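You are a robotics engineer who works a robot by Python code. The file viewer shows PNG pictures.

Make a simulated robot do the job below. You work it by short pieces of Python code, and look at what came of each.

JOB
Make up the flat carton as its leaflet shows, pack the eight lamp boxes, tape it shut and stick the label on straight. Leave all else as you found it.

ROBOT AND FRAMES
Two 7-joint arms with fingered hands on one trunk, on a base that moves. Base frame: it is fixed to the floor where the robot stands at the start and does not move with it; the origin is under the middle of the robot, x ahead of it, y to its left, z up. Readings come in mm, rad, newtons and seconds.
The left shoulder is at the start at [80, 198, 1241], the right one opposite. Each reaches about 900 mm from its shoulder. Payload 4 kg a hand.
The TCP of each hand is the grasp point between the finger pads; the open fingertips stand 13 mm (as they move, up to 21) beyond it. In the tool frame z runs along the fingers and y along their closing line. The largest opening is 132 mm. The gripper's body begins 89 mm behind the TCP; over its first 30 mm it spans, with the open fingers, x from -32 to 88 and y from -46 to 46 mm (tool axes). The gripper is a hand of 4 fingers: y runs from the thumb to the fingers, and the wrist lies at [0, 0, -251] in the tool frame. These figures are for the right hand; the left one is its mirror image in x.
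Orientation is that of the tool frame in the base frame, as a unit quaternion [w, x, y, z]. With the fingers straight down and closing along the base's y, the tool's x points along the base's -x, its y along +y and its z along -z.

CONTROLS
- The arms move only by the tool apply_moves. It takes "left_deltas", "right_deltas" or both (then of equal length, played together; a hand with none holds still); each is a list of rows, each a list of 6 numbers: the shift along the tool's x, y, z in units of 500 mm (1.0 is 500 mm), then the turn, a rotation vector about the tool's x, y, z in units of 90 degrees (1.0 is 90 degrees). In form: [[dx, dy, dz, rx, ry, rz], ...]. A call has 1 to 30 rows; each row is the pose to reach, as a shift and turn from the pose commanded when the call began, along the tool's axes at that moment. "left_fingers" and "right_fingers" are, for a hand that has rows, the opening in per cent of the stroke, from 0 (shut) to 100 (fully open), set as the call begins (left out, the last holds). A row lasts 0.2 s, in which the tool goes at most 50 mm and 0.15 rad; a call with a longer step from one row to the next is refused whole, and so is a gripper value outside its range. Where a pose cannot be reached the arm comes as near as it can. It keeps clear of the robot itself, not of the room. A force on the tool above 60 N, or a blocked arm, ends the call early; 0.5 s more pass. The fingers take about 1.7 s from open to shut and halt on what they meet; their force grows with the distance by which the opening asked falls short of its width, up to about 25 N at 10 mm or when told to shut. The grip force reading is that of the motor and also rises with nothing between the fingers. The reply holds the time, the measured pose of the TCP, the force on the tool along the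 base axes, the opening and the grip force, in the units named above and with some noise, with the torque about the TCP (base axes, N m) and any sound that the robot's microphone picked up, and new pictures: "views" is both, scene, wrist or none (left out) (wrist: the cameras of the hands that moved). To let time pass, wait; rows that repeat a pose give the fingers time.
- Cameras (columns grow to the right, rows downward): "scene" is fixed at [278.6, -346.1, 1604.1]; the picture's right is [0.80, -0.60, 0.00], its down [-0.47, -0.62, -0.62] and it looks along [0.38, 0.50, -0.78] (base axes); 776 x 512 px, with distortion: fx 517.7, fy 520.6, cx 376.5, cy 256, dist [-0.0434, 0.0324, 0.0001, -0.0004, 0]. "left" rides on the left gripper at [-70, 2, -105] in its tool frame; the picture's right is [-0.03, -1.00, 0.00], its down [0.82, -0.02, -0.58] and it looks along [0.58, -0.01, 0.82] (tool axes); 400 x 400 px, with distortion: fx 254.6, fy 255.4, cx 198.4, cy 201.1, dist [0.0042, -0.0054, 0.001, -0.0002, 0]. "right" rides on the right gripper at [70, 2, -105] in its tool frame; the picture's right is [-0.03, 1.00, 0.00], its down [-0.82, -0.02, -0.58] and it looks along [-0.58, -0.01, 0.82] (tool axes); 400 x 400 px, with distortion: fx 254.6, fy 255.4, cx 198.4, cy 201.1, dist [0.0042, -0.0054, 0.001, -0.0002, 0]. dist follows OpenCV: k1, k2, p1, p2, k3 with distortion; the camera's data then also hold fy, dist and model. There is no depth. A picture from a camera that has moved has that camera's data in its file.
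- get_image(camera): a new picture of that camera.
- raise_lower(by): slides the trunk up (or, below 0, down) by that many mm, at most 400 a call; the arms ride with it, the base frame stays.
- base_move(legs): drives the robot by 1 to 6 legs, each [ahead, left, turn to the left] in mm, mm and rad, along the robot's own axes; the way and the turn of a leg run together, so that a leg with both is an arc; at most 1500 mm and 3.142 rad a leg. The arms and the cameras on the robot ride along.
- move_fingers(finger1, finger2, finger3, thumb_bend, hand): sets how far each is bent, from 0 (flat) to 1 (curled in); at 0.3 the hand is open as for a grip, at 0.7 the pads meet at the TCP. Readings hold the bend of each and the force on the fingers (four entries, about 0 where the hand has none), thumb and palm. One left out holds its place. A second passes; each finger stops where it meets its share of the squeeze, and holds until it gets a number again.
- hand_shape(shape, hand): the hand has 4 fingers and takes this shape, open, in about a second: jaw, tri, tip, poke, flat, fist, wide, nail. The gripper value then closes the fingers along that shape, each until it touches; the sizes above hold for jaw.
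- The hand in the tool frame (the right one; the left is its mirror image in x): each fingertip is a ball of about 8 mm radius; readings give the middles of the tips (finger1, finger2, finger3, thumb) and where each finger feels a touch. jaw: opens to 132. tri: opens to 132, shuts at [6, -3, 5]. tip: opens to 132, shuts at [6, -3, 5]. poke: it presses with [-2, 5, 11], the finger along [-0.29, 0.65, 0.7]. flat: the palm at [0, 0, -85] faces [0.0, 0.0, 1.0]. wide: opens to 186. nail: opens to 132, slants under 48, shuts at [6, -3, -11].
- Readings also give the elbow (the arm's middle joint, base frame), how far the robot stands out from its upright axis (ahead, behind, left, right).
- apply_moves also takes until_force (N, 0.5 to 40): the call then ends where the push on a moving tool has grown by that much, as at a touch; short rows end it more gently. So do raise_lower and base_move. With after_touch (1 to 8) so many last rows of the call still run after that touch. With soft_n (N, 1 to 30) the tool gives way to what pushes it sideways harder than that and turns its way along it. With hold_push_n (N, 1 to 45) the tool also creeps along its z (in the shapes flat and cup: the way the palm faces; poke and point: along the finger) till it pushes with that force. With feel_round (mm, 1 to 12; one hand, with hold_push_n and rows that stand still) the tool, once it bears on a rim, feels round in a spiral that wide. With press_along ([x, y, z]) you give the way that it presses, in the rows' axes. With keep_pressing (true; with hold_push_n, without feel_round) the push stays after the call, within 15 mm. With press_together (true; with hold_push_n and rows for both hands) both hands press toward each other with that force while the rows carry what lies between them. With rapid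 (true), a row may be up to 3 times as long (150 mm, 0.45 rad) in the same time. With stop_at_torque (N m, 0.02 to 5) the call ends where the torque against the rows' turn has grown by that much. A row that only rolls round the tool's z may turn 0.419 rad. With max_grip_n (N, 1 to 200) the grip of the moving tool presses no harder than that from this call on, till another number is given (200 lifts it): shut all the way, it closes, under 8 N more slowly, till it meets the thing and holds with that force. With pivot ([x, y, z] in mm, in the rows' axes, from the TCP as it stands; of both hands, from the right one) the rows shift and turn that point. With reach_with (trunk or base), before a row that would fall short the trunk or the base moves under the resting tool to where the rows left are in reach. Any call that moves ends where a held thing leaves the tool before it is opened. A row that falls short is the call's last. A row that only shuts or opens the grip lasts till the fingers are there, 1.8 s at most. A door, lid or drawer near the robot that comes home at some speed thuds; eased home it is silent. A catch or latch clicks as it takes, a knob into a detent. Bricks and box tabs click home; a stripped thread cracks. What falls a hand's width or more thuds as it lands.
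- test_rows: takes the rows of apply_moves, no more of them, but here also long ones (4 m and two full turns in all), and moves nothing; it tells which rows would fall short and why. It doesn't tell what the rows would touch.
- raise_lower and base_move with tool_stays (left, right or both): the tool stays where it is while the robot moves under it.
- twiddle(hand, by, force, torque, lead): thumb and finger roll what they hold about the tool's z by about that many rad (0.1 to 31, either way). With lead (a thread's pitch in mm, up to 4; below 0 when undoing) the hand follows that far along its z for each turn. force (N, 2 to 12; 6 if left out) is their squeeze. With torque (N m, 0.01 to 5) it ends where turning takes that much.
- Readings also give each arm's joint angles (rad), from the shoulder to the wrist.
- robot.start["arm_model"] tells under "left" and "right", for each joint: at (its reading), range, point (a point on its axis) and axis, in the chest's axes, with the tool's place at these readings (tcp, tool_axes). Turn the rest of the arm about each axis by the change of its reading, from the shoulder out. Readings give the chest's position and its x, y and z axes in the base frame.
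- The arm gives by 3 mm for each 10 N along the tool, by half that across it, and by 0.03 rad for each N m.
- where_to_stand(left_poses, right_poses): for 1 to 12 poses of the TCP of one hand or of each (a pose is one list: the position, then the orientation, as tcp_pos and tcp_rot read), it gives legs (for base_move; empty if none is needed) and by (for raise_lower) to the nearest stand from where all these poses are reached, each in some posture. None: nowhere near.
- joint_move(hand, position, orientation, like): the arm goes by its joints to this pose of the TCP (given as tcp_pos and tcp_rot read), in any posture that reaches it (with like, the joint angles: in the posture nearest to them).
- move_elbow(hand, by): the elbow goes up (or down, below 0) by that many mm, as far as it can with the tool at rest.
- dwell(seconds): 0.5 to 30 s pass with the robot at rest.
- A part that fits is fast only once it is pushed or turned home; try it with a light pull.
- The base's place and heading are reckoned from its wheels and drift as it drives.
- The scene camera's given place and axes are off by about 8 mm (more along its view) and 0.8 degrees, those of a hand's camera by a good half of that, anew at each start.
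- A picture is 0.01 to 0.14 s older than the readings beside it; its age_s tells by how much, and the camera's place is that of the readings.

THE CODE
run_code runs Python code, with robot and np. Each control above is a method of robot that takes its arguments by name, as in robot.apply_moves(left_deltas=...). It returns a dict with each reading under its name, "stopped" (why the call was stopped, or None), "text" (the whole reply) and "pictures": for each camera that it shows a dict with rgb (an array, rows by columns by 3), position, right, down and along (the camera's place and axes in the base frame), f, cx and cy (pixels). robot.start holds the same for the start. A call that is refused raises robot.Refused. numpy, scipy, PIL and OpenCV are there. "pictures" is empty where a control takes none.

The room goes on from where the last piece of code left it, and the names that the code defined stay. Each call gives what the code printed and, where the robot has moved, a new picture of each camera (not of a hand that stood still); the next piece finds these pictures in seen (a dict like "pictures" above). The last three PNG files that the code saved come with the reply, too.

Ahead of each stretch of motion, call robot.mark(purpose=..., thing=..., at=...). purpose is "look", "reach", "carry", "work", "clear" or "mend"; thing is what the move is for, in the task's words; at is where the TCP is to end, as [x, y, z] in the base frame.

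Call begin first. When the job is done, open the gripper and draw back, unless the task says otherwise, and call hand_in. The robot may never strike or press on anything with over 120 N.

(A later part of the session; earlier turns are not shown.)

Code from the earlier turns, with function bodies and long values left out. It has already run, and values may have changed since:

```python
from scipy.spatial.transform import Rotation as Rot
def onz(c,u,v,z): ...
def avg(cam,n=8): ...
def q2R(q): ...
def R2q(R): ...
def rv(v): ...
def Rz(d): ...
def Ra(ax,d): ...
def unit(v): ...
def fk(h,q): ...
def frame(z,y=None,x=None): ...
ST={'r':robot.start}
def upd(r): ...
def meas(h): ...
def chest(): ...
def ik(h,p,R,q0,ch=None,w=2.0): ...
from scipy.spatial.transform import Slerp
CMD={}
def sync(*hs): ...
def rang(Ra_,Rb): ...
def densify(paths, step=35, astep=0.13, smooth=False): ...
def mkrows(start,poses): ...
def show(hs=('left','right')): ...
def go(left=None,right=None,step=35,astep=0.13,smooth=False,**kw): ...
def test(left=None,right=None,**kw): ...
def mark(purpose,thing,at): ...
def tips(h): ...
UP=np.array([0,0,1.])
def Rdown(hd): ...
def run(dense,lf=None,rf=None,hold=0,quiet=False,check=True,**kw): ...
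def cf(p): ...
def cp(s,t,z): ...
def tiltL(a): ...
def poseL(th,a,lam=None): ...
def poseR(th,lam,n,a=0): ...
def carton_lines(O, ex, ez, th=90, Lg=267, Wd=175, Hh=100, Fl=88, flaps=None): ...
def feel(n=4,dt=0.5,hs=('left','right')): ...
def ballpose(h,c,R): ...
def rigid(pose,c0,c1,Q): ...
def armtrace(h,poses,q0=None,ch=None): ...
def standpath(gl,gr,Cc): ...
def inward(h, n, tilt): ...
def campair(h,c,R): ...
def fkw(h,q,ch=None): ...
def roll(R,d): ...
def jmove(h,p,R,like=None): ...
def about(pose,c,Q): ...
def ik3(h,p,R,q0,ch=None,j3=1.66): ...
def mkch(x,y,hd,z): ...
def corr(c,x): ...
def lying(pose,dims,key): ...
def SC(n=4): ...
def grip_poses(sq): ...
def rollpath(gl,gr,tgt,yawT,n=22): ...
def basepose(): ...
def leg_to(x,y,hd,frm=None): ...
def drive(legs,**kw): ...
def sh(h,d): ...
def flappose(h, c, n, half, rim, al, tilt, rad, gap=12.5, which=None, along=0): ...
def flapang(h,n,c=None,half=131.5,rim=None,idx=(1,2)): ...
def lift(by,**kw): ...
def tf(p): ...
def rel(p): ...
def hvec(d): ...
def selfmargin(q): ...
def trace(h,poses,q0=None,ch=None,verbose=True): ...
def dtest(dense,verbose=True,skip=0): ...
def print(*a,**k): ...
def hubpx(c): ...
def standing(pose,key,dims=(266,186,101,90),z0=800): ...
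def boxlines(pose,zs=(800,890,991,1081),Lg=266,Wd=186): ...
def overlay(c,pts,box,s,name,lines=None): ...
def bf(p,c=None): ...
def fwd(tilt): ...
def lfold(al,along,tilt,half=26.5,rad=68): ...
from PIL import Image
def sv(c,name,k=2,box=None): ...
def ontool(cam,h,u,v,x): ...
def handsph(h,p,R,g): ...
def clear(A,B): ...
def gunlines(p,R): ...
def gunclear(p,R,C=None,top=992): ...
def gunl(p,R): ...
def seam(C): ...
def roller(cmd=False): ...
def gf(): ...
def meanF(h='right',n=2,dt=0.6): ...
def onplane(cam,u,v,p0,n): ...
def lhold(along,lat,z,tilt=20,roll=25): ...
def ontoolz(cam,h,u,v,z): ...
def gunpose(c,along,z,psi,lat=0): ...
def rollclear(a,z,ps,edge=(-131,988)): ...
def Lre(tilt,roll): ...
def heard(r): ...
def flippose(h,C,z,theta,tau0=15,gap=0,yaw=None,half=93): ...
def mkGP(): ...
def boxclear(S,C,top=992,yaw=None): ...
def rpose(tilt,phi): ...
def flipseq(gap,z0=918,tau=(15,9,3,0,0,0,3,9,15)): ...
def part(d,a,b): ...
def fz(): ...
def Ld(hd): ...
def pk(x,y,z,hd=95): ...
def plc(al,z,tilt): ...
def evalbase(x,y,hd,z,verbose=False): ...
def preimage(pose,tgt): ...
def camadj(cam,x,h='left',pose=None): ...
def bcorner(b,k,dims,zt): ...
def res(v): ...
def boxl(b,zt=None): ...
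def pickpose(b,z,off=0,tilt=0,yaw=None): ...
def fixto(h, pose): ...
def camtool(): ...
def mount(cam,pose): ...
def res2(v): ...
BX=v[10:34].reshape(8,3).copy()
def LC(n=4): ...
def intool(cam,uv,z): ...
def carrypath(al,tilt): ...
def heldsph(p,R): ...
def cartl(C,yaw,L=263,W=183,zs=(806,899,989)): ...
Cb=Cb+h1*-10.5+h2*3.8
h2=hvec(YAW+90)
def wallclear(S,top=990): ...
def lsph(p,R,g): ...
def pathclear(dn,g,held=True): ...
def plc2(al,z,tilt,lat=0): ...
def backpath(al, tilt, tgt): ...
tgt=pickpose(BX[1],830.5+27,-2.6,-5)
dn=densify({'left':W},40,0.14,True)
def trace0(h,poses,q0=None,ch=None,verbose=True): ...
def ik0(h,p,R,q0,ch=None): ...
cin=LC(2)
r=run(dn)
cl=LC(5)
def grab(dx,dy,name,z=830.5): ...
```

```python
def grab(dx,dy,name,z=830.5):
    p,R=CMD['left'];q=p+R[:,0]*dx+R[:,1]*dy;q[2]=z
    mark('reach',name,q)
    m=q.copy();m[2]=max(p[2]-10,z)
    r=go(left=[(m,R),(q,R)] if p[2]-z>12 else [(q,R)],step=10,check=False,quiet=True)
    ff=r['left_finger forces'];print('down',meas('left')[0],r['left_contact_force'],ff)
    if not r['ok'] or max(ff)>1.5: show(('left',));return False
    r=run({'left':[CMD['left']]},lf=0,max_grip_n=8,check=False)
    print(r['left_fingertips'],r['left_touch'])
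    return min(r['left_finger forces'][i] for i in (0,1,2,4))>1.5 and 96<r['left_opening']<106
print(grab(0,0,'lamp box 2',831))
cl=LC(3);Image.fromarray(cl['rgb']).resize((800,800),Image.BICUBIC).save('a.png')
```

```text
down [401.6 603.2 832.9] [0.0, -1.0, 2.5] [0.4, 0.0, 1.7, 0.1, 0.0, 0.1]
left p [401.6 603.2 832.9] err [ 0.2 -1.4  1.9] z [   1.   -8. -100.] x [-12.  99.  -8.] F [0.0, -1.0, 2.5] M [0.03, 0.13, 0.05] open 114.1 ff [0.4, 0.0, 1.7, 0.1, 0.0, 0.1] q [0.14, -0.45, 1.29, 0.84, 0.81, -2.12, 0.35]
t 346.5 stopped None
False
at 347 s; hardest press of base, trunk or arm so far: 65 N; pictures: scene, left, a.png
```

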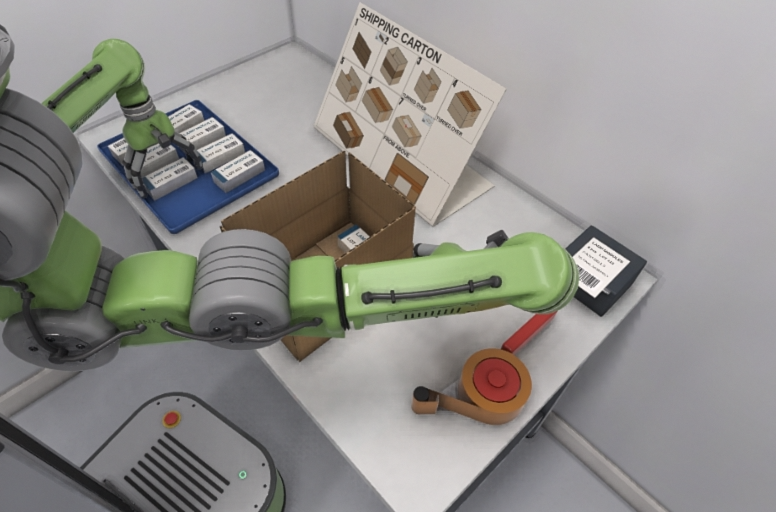

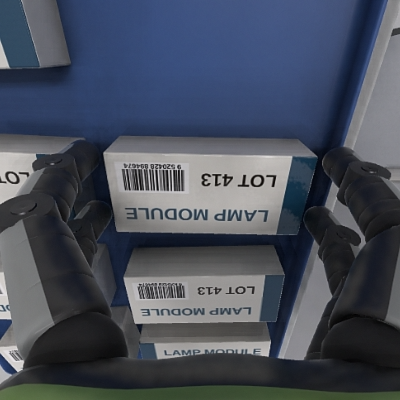

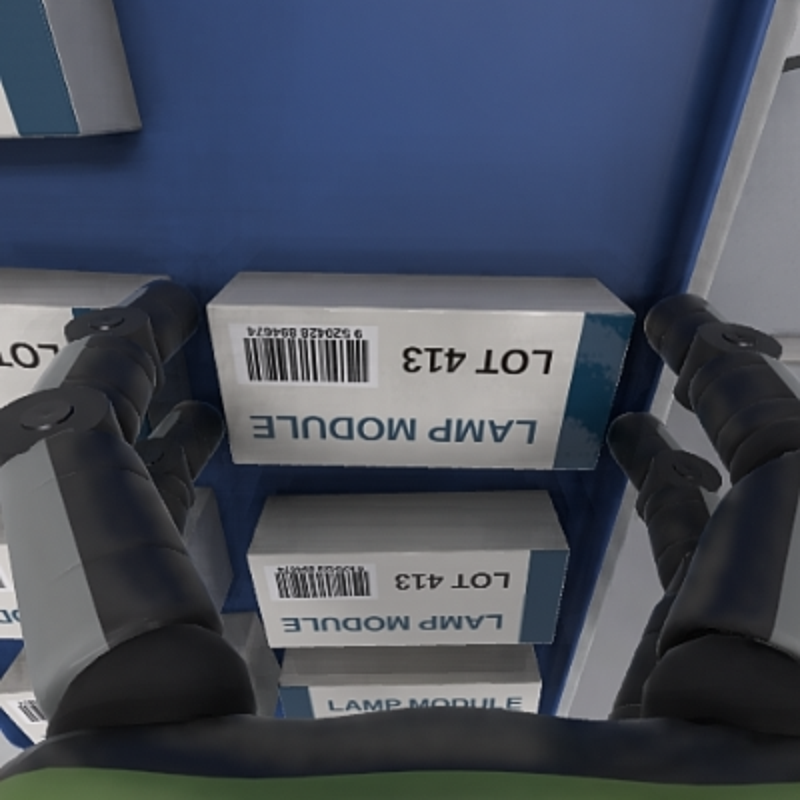

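```python
r=run({'left':[CMD['left']]},lf=0,max_grip_n=8,check=False)
print(r['left_fingertips'],r['left_touch'])
okg=min(r['left_finger forces'][i] for i in (0,1,2,4))>1.5 and 96<r['left_opening']<106
print(okg)
def carry(al,tilt,name,zend):
    p,R=CMD['left']
    a2=al-np.sign(tilt)*12;Pe=plc(a2,1032,tilt*0.5);sl=Slerp([0,1],Rot.from_matrix([R,Pe[1]]))
    m=np.array([0.55*p[0]+0.45*Pe[0][0]+25,min(p[1]-40,max(390,0.5*(p[1]+Pe[0][1]))),1015])
    W=[(p+UP*42,R),(p+UP*85+(m-p)*[.12,.12,0],sl(0.05).as_matrix()),(m,sl(0.45).as_matrix()),(Pe[0]+h2*110+UP*6,sl(0.85).as_matrix()),(Pe[0]+h2*8,Pe[1]),plc(al-np.sign(tilt)*9,975,tilt*0.7),plc(al-np.sign(tilt)*3,zend,tilt)]
    return densify({'left':W},38,0.14,True)
dn=carry(-53,-11,'',905)
print(len(dn['left']),pathclear(dn['left'],62),dtest(dn))
for p,R in dn['left']: print(np.round(bf(p,Cb)),wallclear(heldsph(p,R)).min(),wallclear(lsph(p,R,62)).min())
```

```text
left p [400.3 603.3 832.8] err [-1.1 -1.3  1.8] z [   1.   -8. -100.] x [-12.  99.  -8.] F [-0.4, 0.3, -0.1] M [0.0, 0.03, 0.0] open 101.7 ff [5.3, 6.2, 6.9, 0.0, 4.5, 0.0] q [0.14, -0.45, 1.29, 0.84, 0.81, -2.12, 0.35]
t 347.6 stopped None
[[-17.8, 57.1, 6.3], [18.6, 56.7, 4.8], [18.2, -58.9, 4.3], [-18.8, -58.9, 5.4]] [[-17.5, 50.8, 5.3], [18.1, 51.2, 5.1], [17.6, -52.5, 5.1], [-18.2, -52.8, 3.4]]
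True
19 (array([101.,  26.,  18.,  18.]), array([131.,  50.,  14.,  37.])) True
[-86. 440. 869.] 317.0 261.0
[-83. 426. 903.] 300.0 248.0
[-78. 400. 928.] 270.0 227.0
[-71. 369. 950.] 235.0 205.0
[-63. 334. 970.] 195.0 182.0
[-55. 298. 987.] 155.0 148.0
[ -48.  262. 1001.] 115.0 108.0
[ -44.  229. 1012.] 80.0 73.0
[ -42.  202. 1020.] 50.0 46.0
[ -41.  179. 1027.] 27.0 30.0
[ -41.  158. 1033.] 15.0 28.0
[ -41.  134. 1037.] 14.0 30.0
[ -41.  106. 1038.] 20.0 48.0
[ -41.   63. 1037.] 27.0 41.0
[ -41.   21. 1034.] 17.0 28.0
[ -42.    5. 1024.] 29.0 26.0
[-44.   0. 980.] 33.0 18.0
[-46.  -0. 943.] 34.0 18.0
[-50.   0. 905.] 33.0 18.0
at 348 s; hardest press of base, trunk or arm so far: 65 N; pictures: scene, left
```

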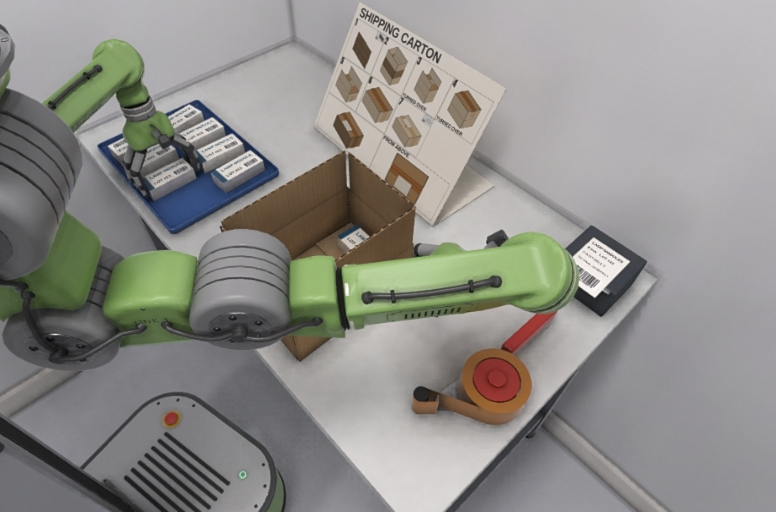

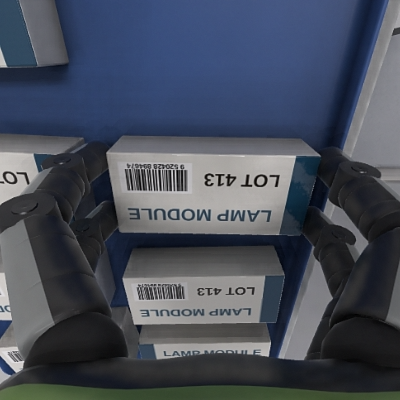

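```python
def carry(al,tilt,zend,lat=0):
    p,R=CMD['left']
    a2=al-np.sign(tilt)*12;Pe=plc(a2,1033,tilt*0.5);sl=Slerp([0,1],Rot.from_matrix([R,Pe[1]]))
    m=np.array([0.55*p[0]+0.45*Pe[0][0]+25,min(p[1]-40,max(390,0.5*(p[1]+Pe[0][1]))),1015])
    W=[(p+UP*42,R),(p+UP*85+(m-p)*[.12,.12,0],sl(0.05).as_matrix()),(m,sl(0.45).as_matrix()),(Pe[0]+h2*110+UP*6,sl(0.85).as_matrix()),(Pe[0]+h2*8,Pe[1]),plc2(al-np.sign(tilt)*9,975,tilt*0.7,lat),plc2(al-np.sign(tilt)*2,zend+30,tilt,lat),plc2(al,zend,tilt,lat)]
    return densify({'left':W},38,0.14,True)
def place(al,tilt,ztouch,name,lat=0):
    dn=carry(al,tilt,ztouch+9,lat);cle=pathclear(dn['left'],62);print('clear',cle)
    assert min(cle[0].min(),cle[1].min())>=3
    mark('carry',name+' into the carton',plc2(al,ztouch,tilt,lat)[0])
    r=run(dn)
    if not r['ok'] or np.linalg.norm(r['left_contact_force'])>3.5 or r['left_opening']<90: return False
    r=go(left=[plc2(al,ztouch-4,tilt,lat)],step=5,until_force=3.5,check=False)
    print('at',np.round(bf(meas('left')[0],Cb),1));return True
print(place(-52,-11,838,'lamp box 2'))
```

```text
clear (array([88.,  8., 17., 18.]), array([131.,  48.,  13.,  37.]))
left p [485.3 171.1 849.5] err [-0.2 -0.   2.5] z [-19.  -2. -98.] x [ 97.  12. -20.] F [0.9, -0.2, -1.6] M [-0.03, 0.03, 0.01] open 100.5 ff [6.0, 6.9, 7.7, 0.1, 5.1, 0.0] q [-0.88, 0.39, 0.73, 0.46, 0.87, -2.17, -0.18]
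t 352.3 stopped None
>> stopped in row 3 (left hand): the force on the tool changed by as much as was asked; the commanded pose now lies on the row's line, as far along as the tool got
STOP: stopped in row 3 (left hand): the force on the tool changed by as much as was asked; the commanded pose now lies on the row's line, as far along as the tool got
left p [486.8 171.1 835.7] err [0. 0. 0.] z [-19.  -2. -98.] x [ 97.  12. -19.] F [-0.3, -0.6, 1.3] M [0.04, 0.0, 0.02] open 100.5 ff [5.9, 7.0, 7.6, 0.1, 5.1, 0.1] q [-0.88, 0.41, 0.69, 0.47, 0.84, -2.12, -0.2]
t 353.7 stopped stopped in row 3 (left hand): the force on the tool changed by as much as was asked; the commanded pose now lies on the row's line, as far along as the tool got
at [-50.7  -0.2 835.7]
True
at 354 s; hardest press of base, trunk or arm so far: 65 N; pictures: scene, left
```

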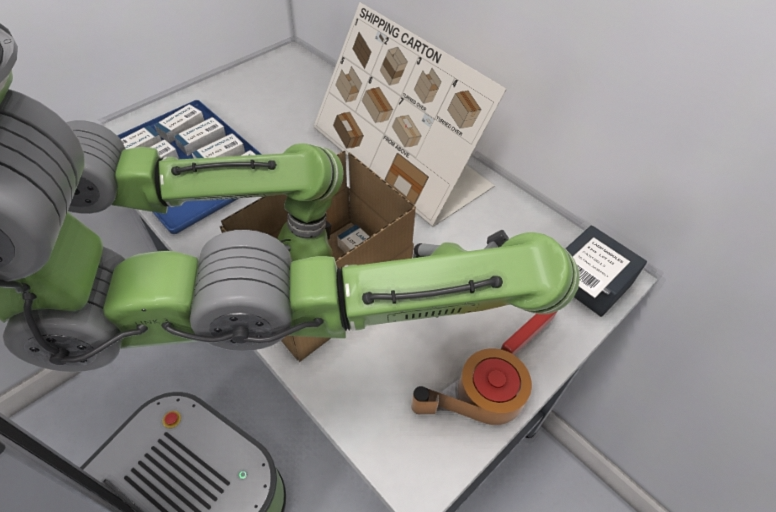

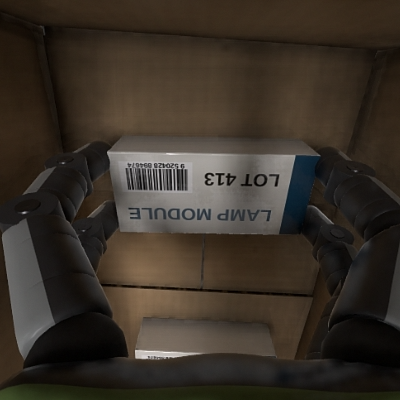

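```python
def release_to(al,tilt,tgt,name_old,name_new,lf=86,lf2=None):
    global cin
    dn=densify({'left':backpath(al,tilt,tgt)},40,0.14,True);cle=pathclear(dn['left'],66,False)[0];print('clear',cle)
    assert cle.min()>=3 and dtest(dn)
    mark('clear',name_old,plc(al,1020,0)[0])
    r=run({'left':[CMD['left']]},lf=lf,check=False,quiet=True);print(r['left_opening'],r['left_contact_force'],r['left_finger forces'])
    cin=LC(3);Image.fromarray(cin['rgb']).resize((800,800),Image.BICUBIC).save('a.png')
    mark('reach',name_new,tgt[0])
    return run(dn,check=False,lf=lf2)
r=release_to(-52,-11,pickpose(BX[2],858,-2.6,0),'lamp box 2','lamp box 3')
cl=LC(5)
overlay(cl,None,(0,0,400,400),2.5,'b.png',[boxl(b) for b in BX[2:]]);
```

```text
clear [91. 10. 14. 14.]
111.7 [0.7, 0.4, 0.2] [0.0, 0.0, 0.1, 0.0, 0.0, 0.0]
left p [393.4 685.5 860.7] err [4.1 0.1 2.7] z [   0.   -0. -100.] x [-17.  99.  -0.] F [0.1, 0.0, 0.2] M [0.0, -0.01, -0.01] open 111.7 ff [0.0, 0.0, 0.0, 0.1, 0.0, 0.0] q [0.27, -0.28, 1.17, 0.9, 0.8, -2.24, 0.33]
t 360.5 stopped None
at 361 s; hardest press of base, trunk or arm so far: 65 N; pictures: scene, left, a.png, b.png
```

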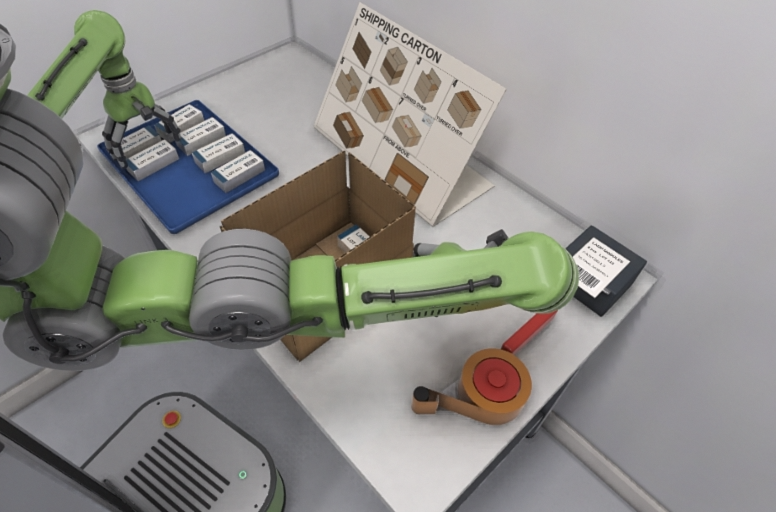

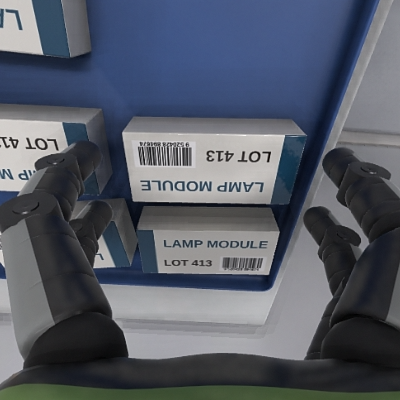

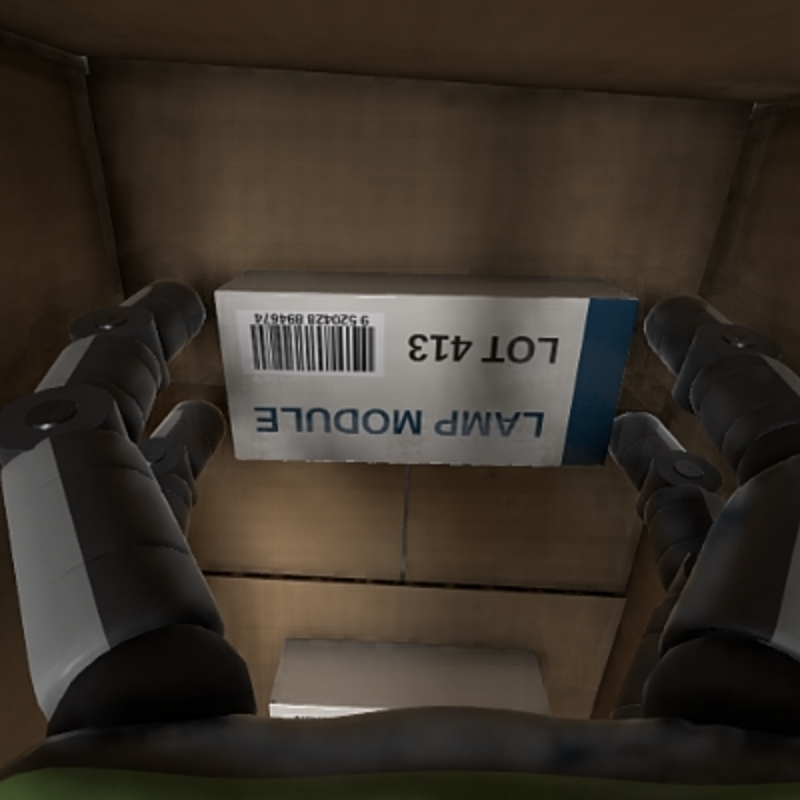

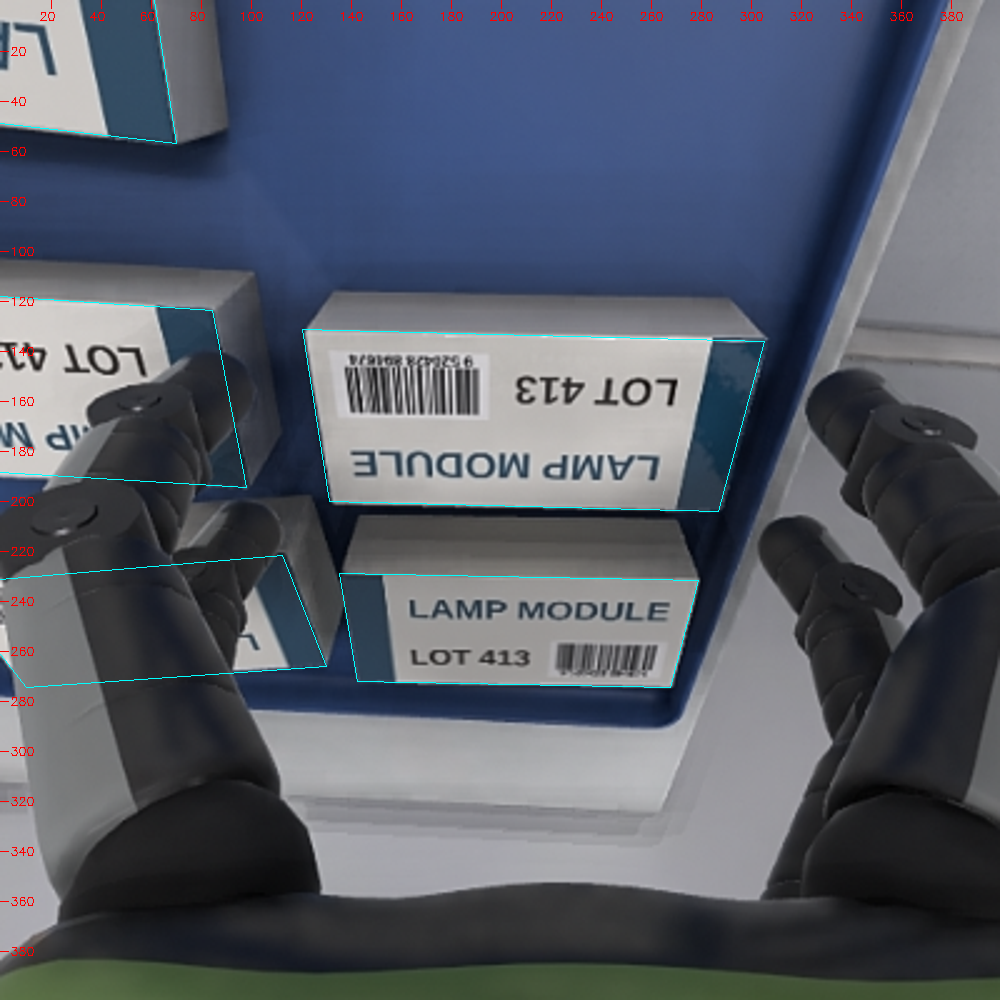

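```python
for uv in [(216,291),(639,298),(605,466),(235,459)]:
    print(np.round(bf(onz(cin,uv[0]/2-.25,uv[1]/2-.25,835.7),Cb),1))
for uv in [(88,58),(754,102),(403,582),(627,596)]:
    print('floor',np.round(bf(onz(cin,uv[0]/2-.25,uv[1]/2-.25,806),Cb),1))
def boxtool(i):
    p,R=meas('left');return np.round((boxl(BX[i])[:4]-p)@R,1)
print(boxtool(2),boxtool(6),boxtool(3),boxtool(7))
print(ST['r']['left_fingertips'])
for uv in [(335,130),(318,170),(295,225)]: print('rim',intool(cl,uv,814))
```

```text
[-76.2 -51.4 835.7]
[-78.3  52.1 835.7]
[-30.9  53.3 835.7]
[-28.9 -51.2 835.7]
floor [-128.2  -88.4  806. ]
floor [-124.5   84.5  806. ]
floor [ 41.9  -0.8 806. ]
floor [ 45.2  88.2 806. ]
[[-23.1  51.2  28.4]
 [-23.3 -54.1  28.3]
 [ 24.3 -54.2  28.2]
 [ 24.5  51.1  28.4]] [[-31.  176.   28.6]
 [-26.8  70.8  28.5]
 [ 20.8  72.7  28.4]
 [ 16.5 177.9  28.5]] [[ 50.2  51.6  28.3]
 [ 49.2 -53.7  28.2]
 [ 96.8 -54.2  28.1]
 [ 97.8  51.1  28.2]] [[ 58.1 171.3  28.5]
 [ 43.8  67.   28.3]
 [ 90.9  60.5  28.3]
 [105.2 164.9  28.4]]
[[-17.6, 63.3, 6.0], [17.7, 64.4, 4.5], [17.7, -65.0, 4.5], [-19.1, -65.1, 4.8]]
rim [-21.  -79.6  46.6]
rim [  7.6 -77.2  46.6]
rim [ 57.8 -73.2  46.5]
at 361 s; hardest press of base, trunk or arm so far: 65 N; pictures: none, as the robot has not moved
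```

```python
sync('left');CMD['left']=(CMD['left'][0],pickpose(BX[2],858,-2.6,0)[1])
ok=grab(0.5,-1.7,'lamp box 3',830.5);print(ok)
cl=LC(3);Image.fromarray(cl['rgb']).resize((800,800),Image.BICUBIC).save('a.png')
```

```text
down [390.1 686.8 831.2] [0.4, 0.2, 1.5] [0.0, 0.1, 1.7, 0.0, 0.0, 0.1]
left p [390.1 686.8 831.2] err [-1.5  1.1  0.7] z [  -0.   -0. -100.] x [-17.  99.   0.] F [0.4, 0.2, 1.5] M [0.0, 0.11, 0.01] open 111.6 ff [0.0, 0.1, 1.7, 0.0, 0.0, 0.1] q [0.28, -0.27, 1.09, 0.91, 0.74, -2.14, 0.26]
t 362.0 stopped None
False
at 362 s; hardest press of base, trunk or arm so far: 65 N; pictures: scene, left, a.png
```

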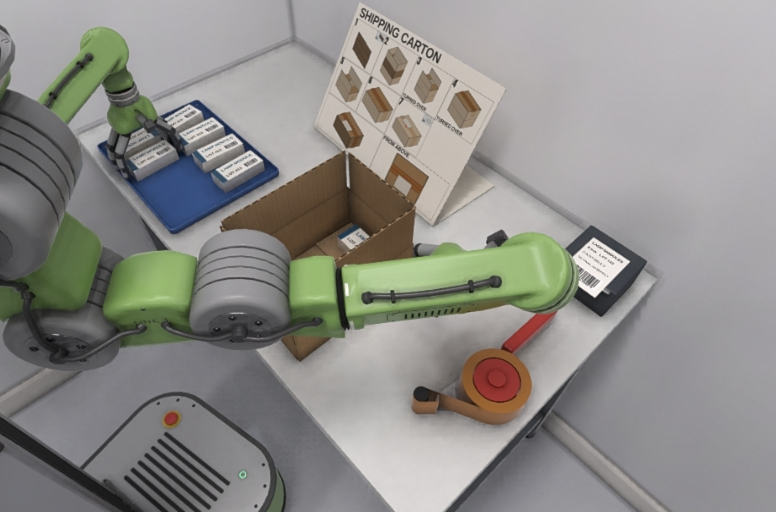

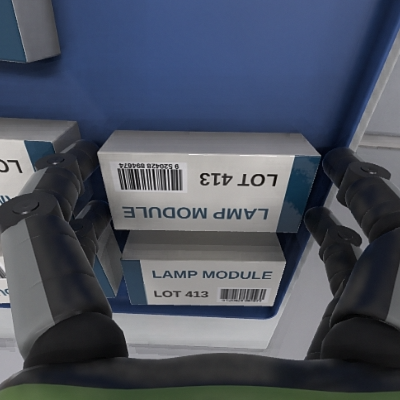

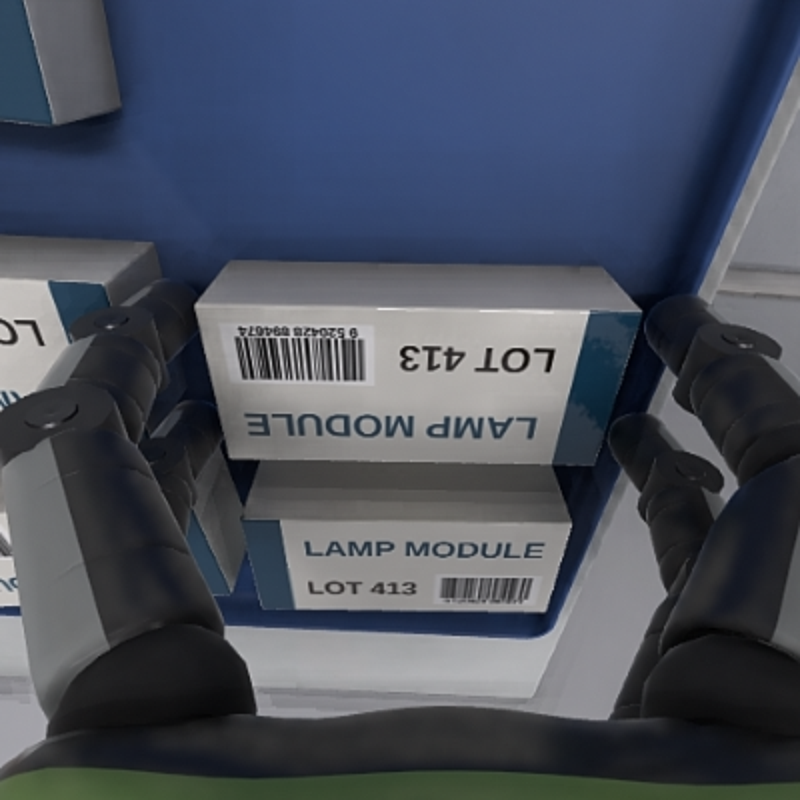

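```python
def closeon():
    r=run({'left':[CMD['left']]},lf=0,max_grip_n=8,check=False)
    print(r['left_fingertips'])
    return min(r['left_finger forces'][i] for i in (0,1,2,4))>1.5 and 96<r['left_opening']<106
ok=closeon();print(ok)
if ok:
    p,R=CMD['left'];CMD['left']=(p,Rot.from_rotvec([0.004,0,-0.006]).as_matrix()@R)
    dn=carry(3,0,872);cle=pathclear(dn['left'],62);print(cle)
    assert min(cle[0].min(),cle[1].min())>=3
    mark('carry','lamp box 3 into the carton',plc(-8,832,0)[0])
    r=run(dn);print(np.round(bf(meas('left')[0],Cb),1))
    cl=LC(3);Image.fromarray(cl['rgb']).resize((800,800),Image.BICUBIC).save('a.png')
```

```text
left p [388.8 685.8 829.3] err [-2.8  0.1 -1.2] z [  -0.    0. -100.] x [-17.  99.   0.] F [0.9, 0.4, 1.2] M [-0.01, 0.07, 0.0] open 99.6 ff [7.1, 6.9, 7.4, 0.0, 6.2, 0.1] q [0.28, -0.27, 1.08, 0.91, 0.74, -2.13, 0.26]
t 363.5 stopped None
[[-17.8, 57.3, 5.6], [17.8, 56.6, 5.5], [17.5, -58.4, 4.2], [-19.3, -57.8, 5.7]]
True
(array([69., 40., 18., 18.]), array([ 91., 106.,  17.,  37.]))
left p [540.2 176.4 874.2] err [ 0.1 -1.1  2.2] z [  -0.   -0. -100.] x [99. 11. -0.] F [1.0, 0.2, -1.3] M [0.01, 0.03, -0.02] open 99.3 ff [6.9, 7.0, 7.3, 0.1, 6.5, 0.0] q [-0.87, 0.41, 0.72, 0.54, 0.69, -2.05, -0.27]
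t 368.3 stopped None
[  3.   -1.1 874.2]
at 368 s; hardest press of base, trunk or arm so far: 65 N; pictures: scene, left, a.png
```

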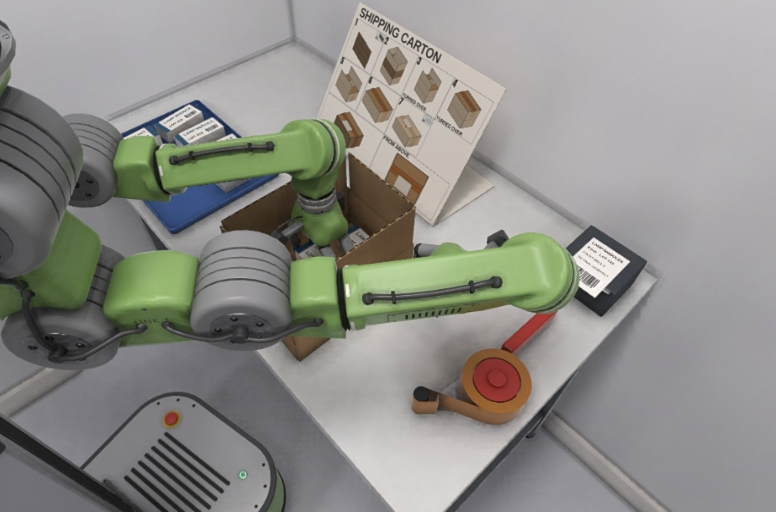

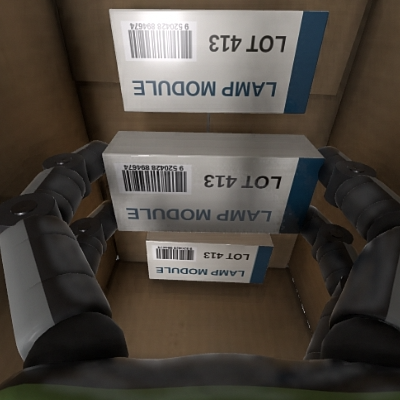

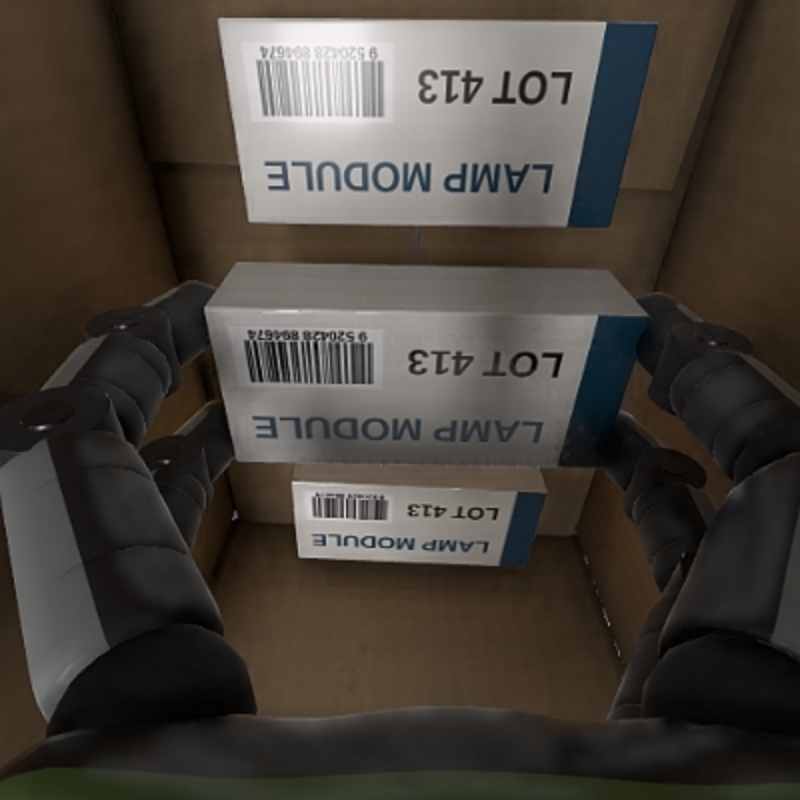

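```python
def touchdown(W,step=5):
    Rk=W[-1][1]
    r=go(left=W,step=step,until_force=3.5,check=False,quiet=True,smooth=len(W)>1)
    if not r['ok']: CMD['left']=(CMD['left'][0],Rk)
    print('at',np.round(bf(meas('left')[0],Cb),1),r['left_contact_force'],r['left_opening']);return r
r=go(left=[plc(2,855,0),plc(-7,838,0)],step=14,smooth=True,check=False)
r=touchdown([plc(-8,824,0)])
z=meas('left')[0][2]
if z<834:
    r=release_to(-8,0,pickpose(BX[4],855,0,0),'lamp box 3','lamp box 4')
    cl=LC(5)
    overlay(cl,None,(0,0,400,400),2.5,'b.png',[boxl(b) for b in BX[3:]]);print(boxtool(4))
```

```text
left p [528.7 175.9 838.5] err [-1.5 -0.4  0.5] z [   0.   -1. -100.] x [99. 11. -0.] F [0.4, -0.1, -1.4] M [-0.03, -0.03, -0.02] open 99.3 ff [7.1, 6.9, 7.5, 0.1, 6.5, 0.0] q [-0.89, 0.38, 0.67, 0.56, 0.64, -1.95, -0.31]
t 369.9 stopped None
>> stopped in row 3 (left hand): the force on the tool changed by as much as was asked; the commanded pose now lies on the row's line, as far along as the tool got
STOP: stopped in row 3 (left hand): the force on the tool changed by as much as was asked; the commanded pose now lies on the row's line, as far along as the tool got
at [-10.2   1.8 828.5] [0.2, 1.1, 1.3] 99.1
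clear [55. 28. 14. 14.]
112.8 [0.4, -0.3, -0.8] [0.0, 0.2, 0.1, 0.1, 0.0, 0.0]
left p [536.2 535.2 854.5] err [-0.7 -2.2 -0.5] z [  -1.   -1. -100.] x [-16.  99.  -1.] F [-0.6, 0.5, -0.5] M [-0.01, -0.03, -0.02] open 112.9 ff [0.0, 0.0, 0.0, 0.0, 0.0, 0.0] q [-0.17, 0.04, 1.18, 0.4, 0.66, -1.98, 0.6]
t 376.9 stopped None
[[-21.7  53.8  21.9]
 [-21.5 -51.4  22.7]
 [ 26.1 -51.4  22.4]
 [ 25.9  53.9  21.6]]
at 377 s; hardest press of base, trunk or arm so far: 65 N; pictures: scene, left, a.png, b.png
```

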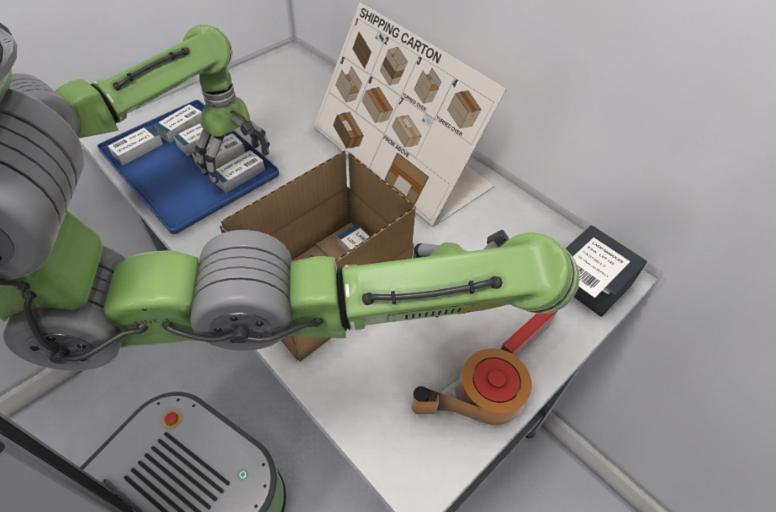

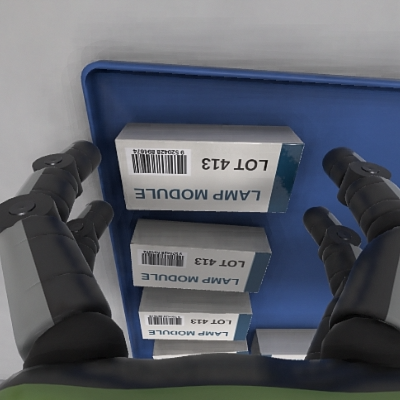

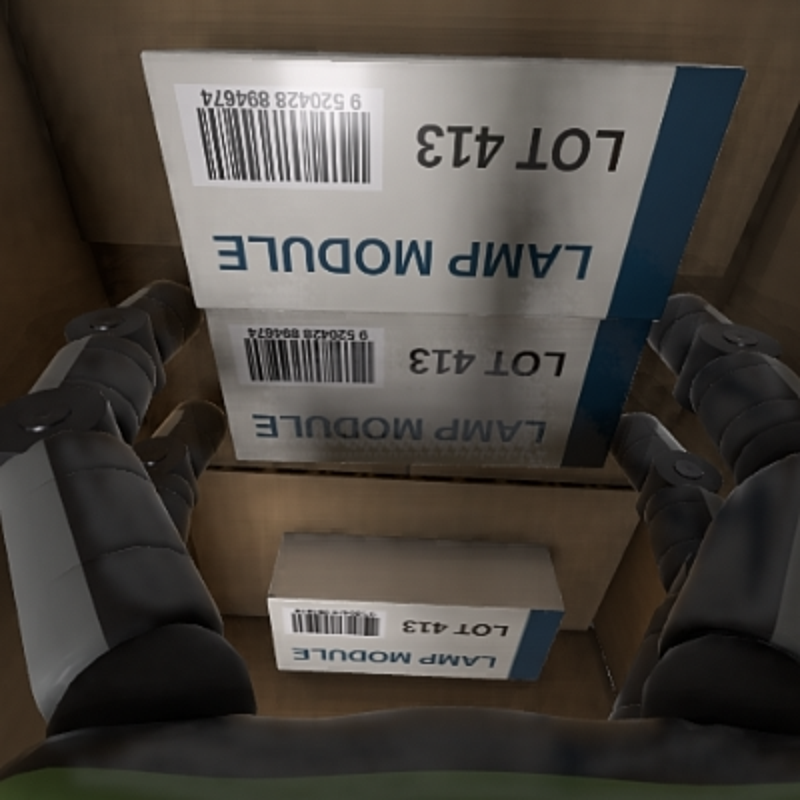

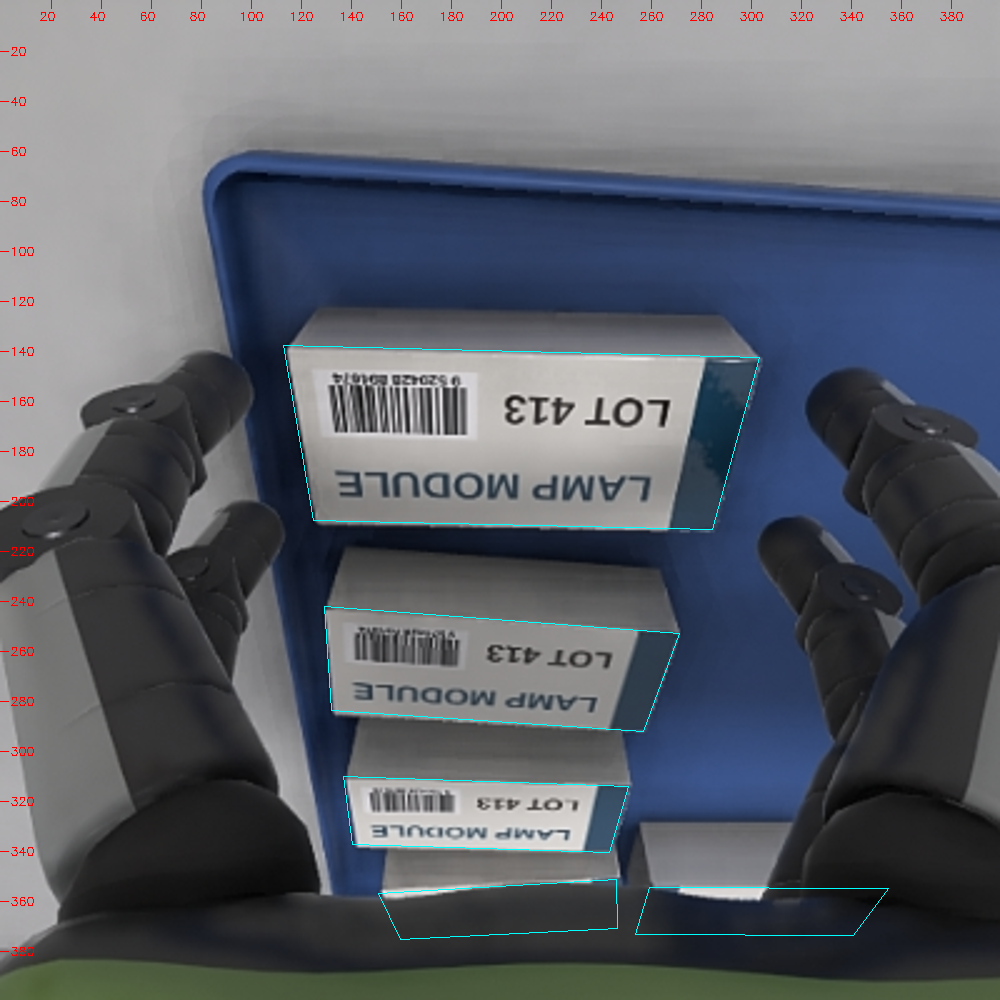

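```python
for uv in [(237,459),(603,467)]: print(np.round(bf(onz(cin,uv[0]/2-.25,uv[1]/2-.25,832.7),Cb),1))
for uv in [(267,598),(564,611),(142,51),(745,68)]: print(np.round(bf(onz(cin,uv[0]/2-.25,uv[1]/2-.25,835.7),Cb),1))
def grab(dx,dy,name,z=831):
    p,R=CMD['left'];e=meas('left')[0]-p;q=p+R[:,0]*dx+R[:,1]*dy;q[2]=z-e[2]
    mark('reach',name,q+e)
    m=q.copy();m[2]=max(p[2]-10,z)
    r=go(left=[(m,R),(q,R)] if p[2]-z>12 else [(q,R)],step=10,check=False,quiet=True)
    ff=r['left_finger forces'];print('down',meas('left')[0],r['left_contact_force'],ff)
    if not r['ok'] or max(ff)>3 or meas('left')[0][2]>833.5: show(('left',));return False
    return closeon()
ok=grab(2,0.3,'lamp box 4',831);zg=meas('left')[0][2];print(ok,zg)
if ok:
    dn=carry(45.5,0,874);cle=pathclear(dn['left'],62);print(cle)
    assert min(cle[0].min(),cle[1].min())>=3
    mark('carry','lamp box 4 into the carton',plc(45.5,834,0)[0])
    r=run(dn);print(np.round(bf(meas('left')[0],Cb),1))
    cl=LC(3);Image.fromarray(cl['rgb']).resize((800,800),Image.BICUBIC).save('a.png')
```

```text
[ 11.7 -49.5 832.7]
[ 11.   53.9 832.7]
[ 72.6 -48.  835.7]
[ 75.4  55.6 835.7]
[-83.4 -49.8 835.7]
[-83.2  53.6 835.7]
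down [537.4 538.7 831.6] [0.8, 0.7, 0.6] [0.0, 0.4, 0.0, 0.1, 0.1, 0.1]
left p [537.3 538.9 831.3] err [ 0.4 -0.5 -0.2] z [  -0.   -1. -100.] x [-16.  99.  -1.] F [-0.4, 0.6, -0.4] M [0.0, -0.03, 0.03] open 103.5 ff [2.3, 1.9, 3.2, 0.0, 1.1, 0.0] q [-0.16, 0.07, 1.1, 0.4, 0.62, -1.91, 0.56]
t 379.1 stopped None
[[-18.1, 59.7, 5.8], [17.5, 58.7, 6.0], [17.7, -59.1, 5.3], [-19.9, -60.4, 5.9]]
False 831.3
at 379 s; hardest press of base, trunk or arm so far: 65 N; pictures: scene, left
```

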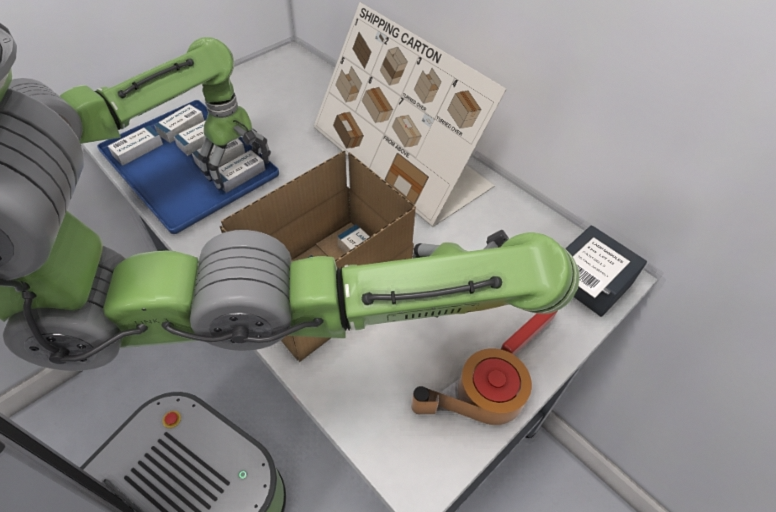

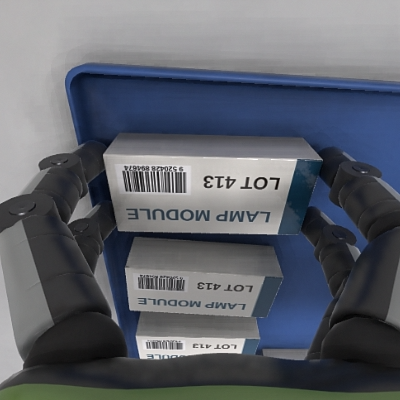

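```python
r=upd(robot.dwell(seconds=0.5));print(r['left_finger forces'],r['left_opening'])
if min(r['left_finger forces'][i] for i in (0,1,2,4))>2.5:
    dn=carry(43.5,0,874);cle=pathclear(dn['left'],62);print(cle)
    assert min(cle[0].min(),cle[1].min())>=3
    mark('carry','lamp box 4 into the carton',plc(44,834,0)[0])
    r=run(dn);print(np.round(bf(meas('left')[0],Cb),1))
    cl=LC(3);Image.fromarray(cl['rgb']).resize((800,800),Image.BICUBIC).save('a.png')
```

```text
[6.5, 6.4, 7.9, 0.0, 4.9, 0.1] 100.7
(array([34., 81., 18., 18.]), array([ 41., 143.,  13.,  38.]))
left p [582.9 178.7 873.9] err [ 2.5 -3.4 -0.1] z [  -0.   -0. -100.] x [99. 11. -0.] F [0.7, 0.6, 0.0] M [0.03, -0.01, -0.04] open 100.7 ff [6.4, 6.2, 7.6, 0.0, 4.9, 0.1] q [-0.83, 0.66, 0.53, 0.39, 0.62, -1.92, -0.38]
t 383.9 stopped None
[ 45.6  -3.7 873.9]
at 384 s; hardest press of base, trunk or arm so far: 65 N; pictures: scene, left, a.png
```

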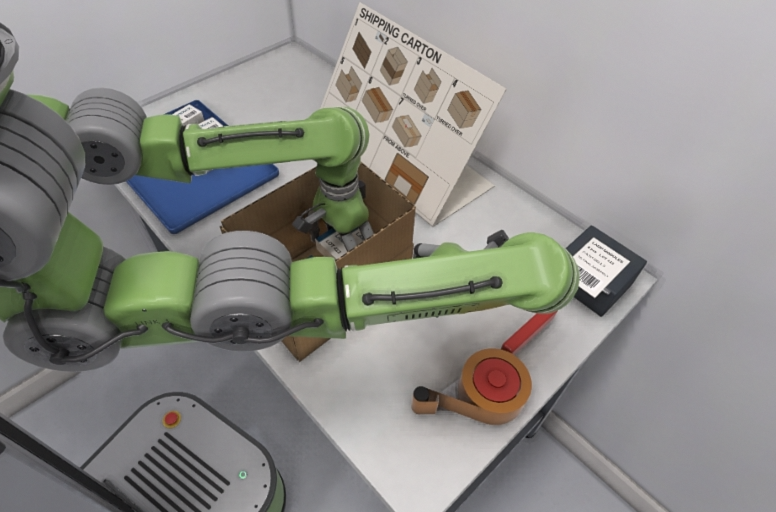

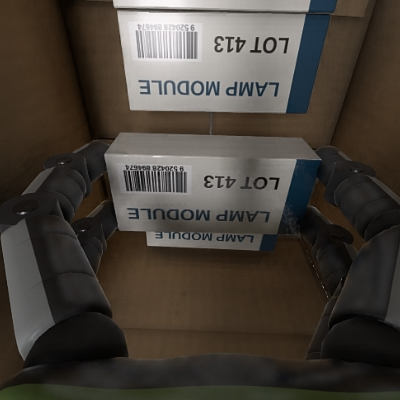

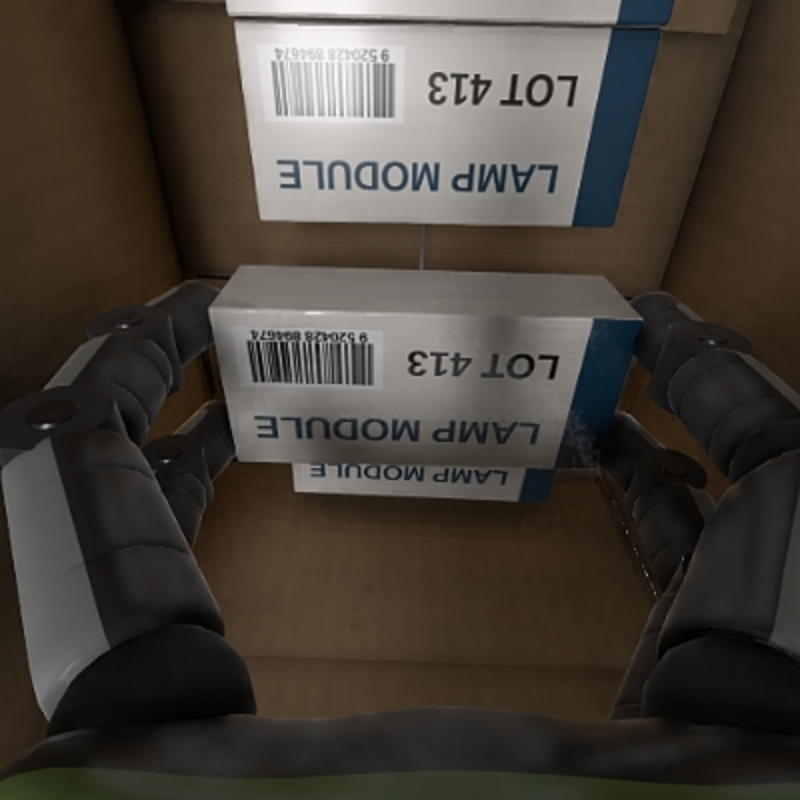

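```python
zt=meas('left')[0][2]+1.1
print('held',[np.round(bf(onz(cl,u/2-.25,v_/2-.25,zt),Cb),1) for u,v_ in [(208,308),(643,320),(598,469),(239,461)]])
print('b3',[np.round(bf(onz(cl,u/2-.25,v_/2-.25,832.7),Cb),1) for u,v_ in [(261,219),(612,228)]])
print('b1',[np.round(bf(onz(cl,u/2-.25,v_/2-.25,835.7),Cb),1) for u,v_ in [(296,491),(546,502)]])
def sidepose(b,z,off=10):
    return (np.array([b[0],b[1],z])+hvec(b[2])*off,Rdown(b[2]))
tgt=sidepose(BX[3],858)
CMD['left']=(meas('left')[0],CMD['left'][1])
r=go(left=[plc2(44,857,0,1),plc2(47,841,0,2)],step=14,smooth=True,check=False)
r=touchdown([plc2(48,828,0,2)])
z=meas('left')[0][2]
dn=densify({'left':backpath(48,0,tgt)},40,0.14,True);print(len(dn['left']));trace0('left',dn['left'])
```

```text
held [array([ 22.9, -55.3, 875. ]), array([ 23.1,  48.3, 875. ]), array([ 70.4,  49.2, 875. ]), array([ 70.9, -55.4, 875. ])]
b3 [array([ 13.6, -51.3, 832.7]), array([ 13.6,  52.5, 832.7])]
b1 [array([121.7, -50.5, 835.7]), array([124.3,  53. , 835.7])]
left p [581.1 185.4 841.9] err [-2.5  0.9  0.9] z [  -0.   -1. -100.] x [99. 11. -0.] F [-1.0, 0.6, -1.2] M [-0.02, 0.0, -0.01] open 100.7 ff [6.3, 6.2, 7.5, 0.0, 4.9, 0.0] q [-0.82, 0.68, 0.44, 0.39, 0.57, -1.81, -0.44]
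t 384.8 stopped None
>> stopped in row 3 (left hand): the force on the tool changed by as much as was asked; the commanded pose now lies on the row's line, as far along as the tool got
STOP: stopped in row 3 (left hand): the force on the tool changed by as much as was asked; the commanded pose now lies on the row's line, as far along as the tool got
at [ 45.9   2.1 835.1] [-0.2, 0.4, 0.6] 100.6
23
left q [ -82   68   41   52   65 -197  -36] err 0 m 1.78 elbow [ 308.  318. 1148.]
left q [ -82   75   41   79  101 -253    1] err 0 m 1.85 elbow [ 318.  313. 1166.]
left q [ -72   56   71   79  130 -286   20] err 0 m 1.66 elbow [ 309.  347. 1167.]
left q [ -52   21  117   69  130 -286    1] err 0 m 1.31 elbow [ 268.  406. 1162.]
left q [ -31   -9  136   79  130 -286  -18] err 0 m 0.90 elbow [ 220.  446. 1141.]
left q [  -2  -21  136   89  123 -278  -54] err 0 m 0.39 elbow [ 189.  483. 1124.]
left q [  28  -18  135   75   97 -248 -109] err 0 m 0.41 elbow [ 174.  521. 1127.]
left q [  41  -11  134   49   74 -214 -144] err 0 m 0.47 elbow [ 172.  543. 1135.]
left q [  41  -11  134   38   64 -196 -153] err 0 m 0.48 elbow [ 172.  544. 1135.]
at 386 s; hardest press of base, trunk or arm so far: 65 N; pictures: scene, left
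```

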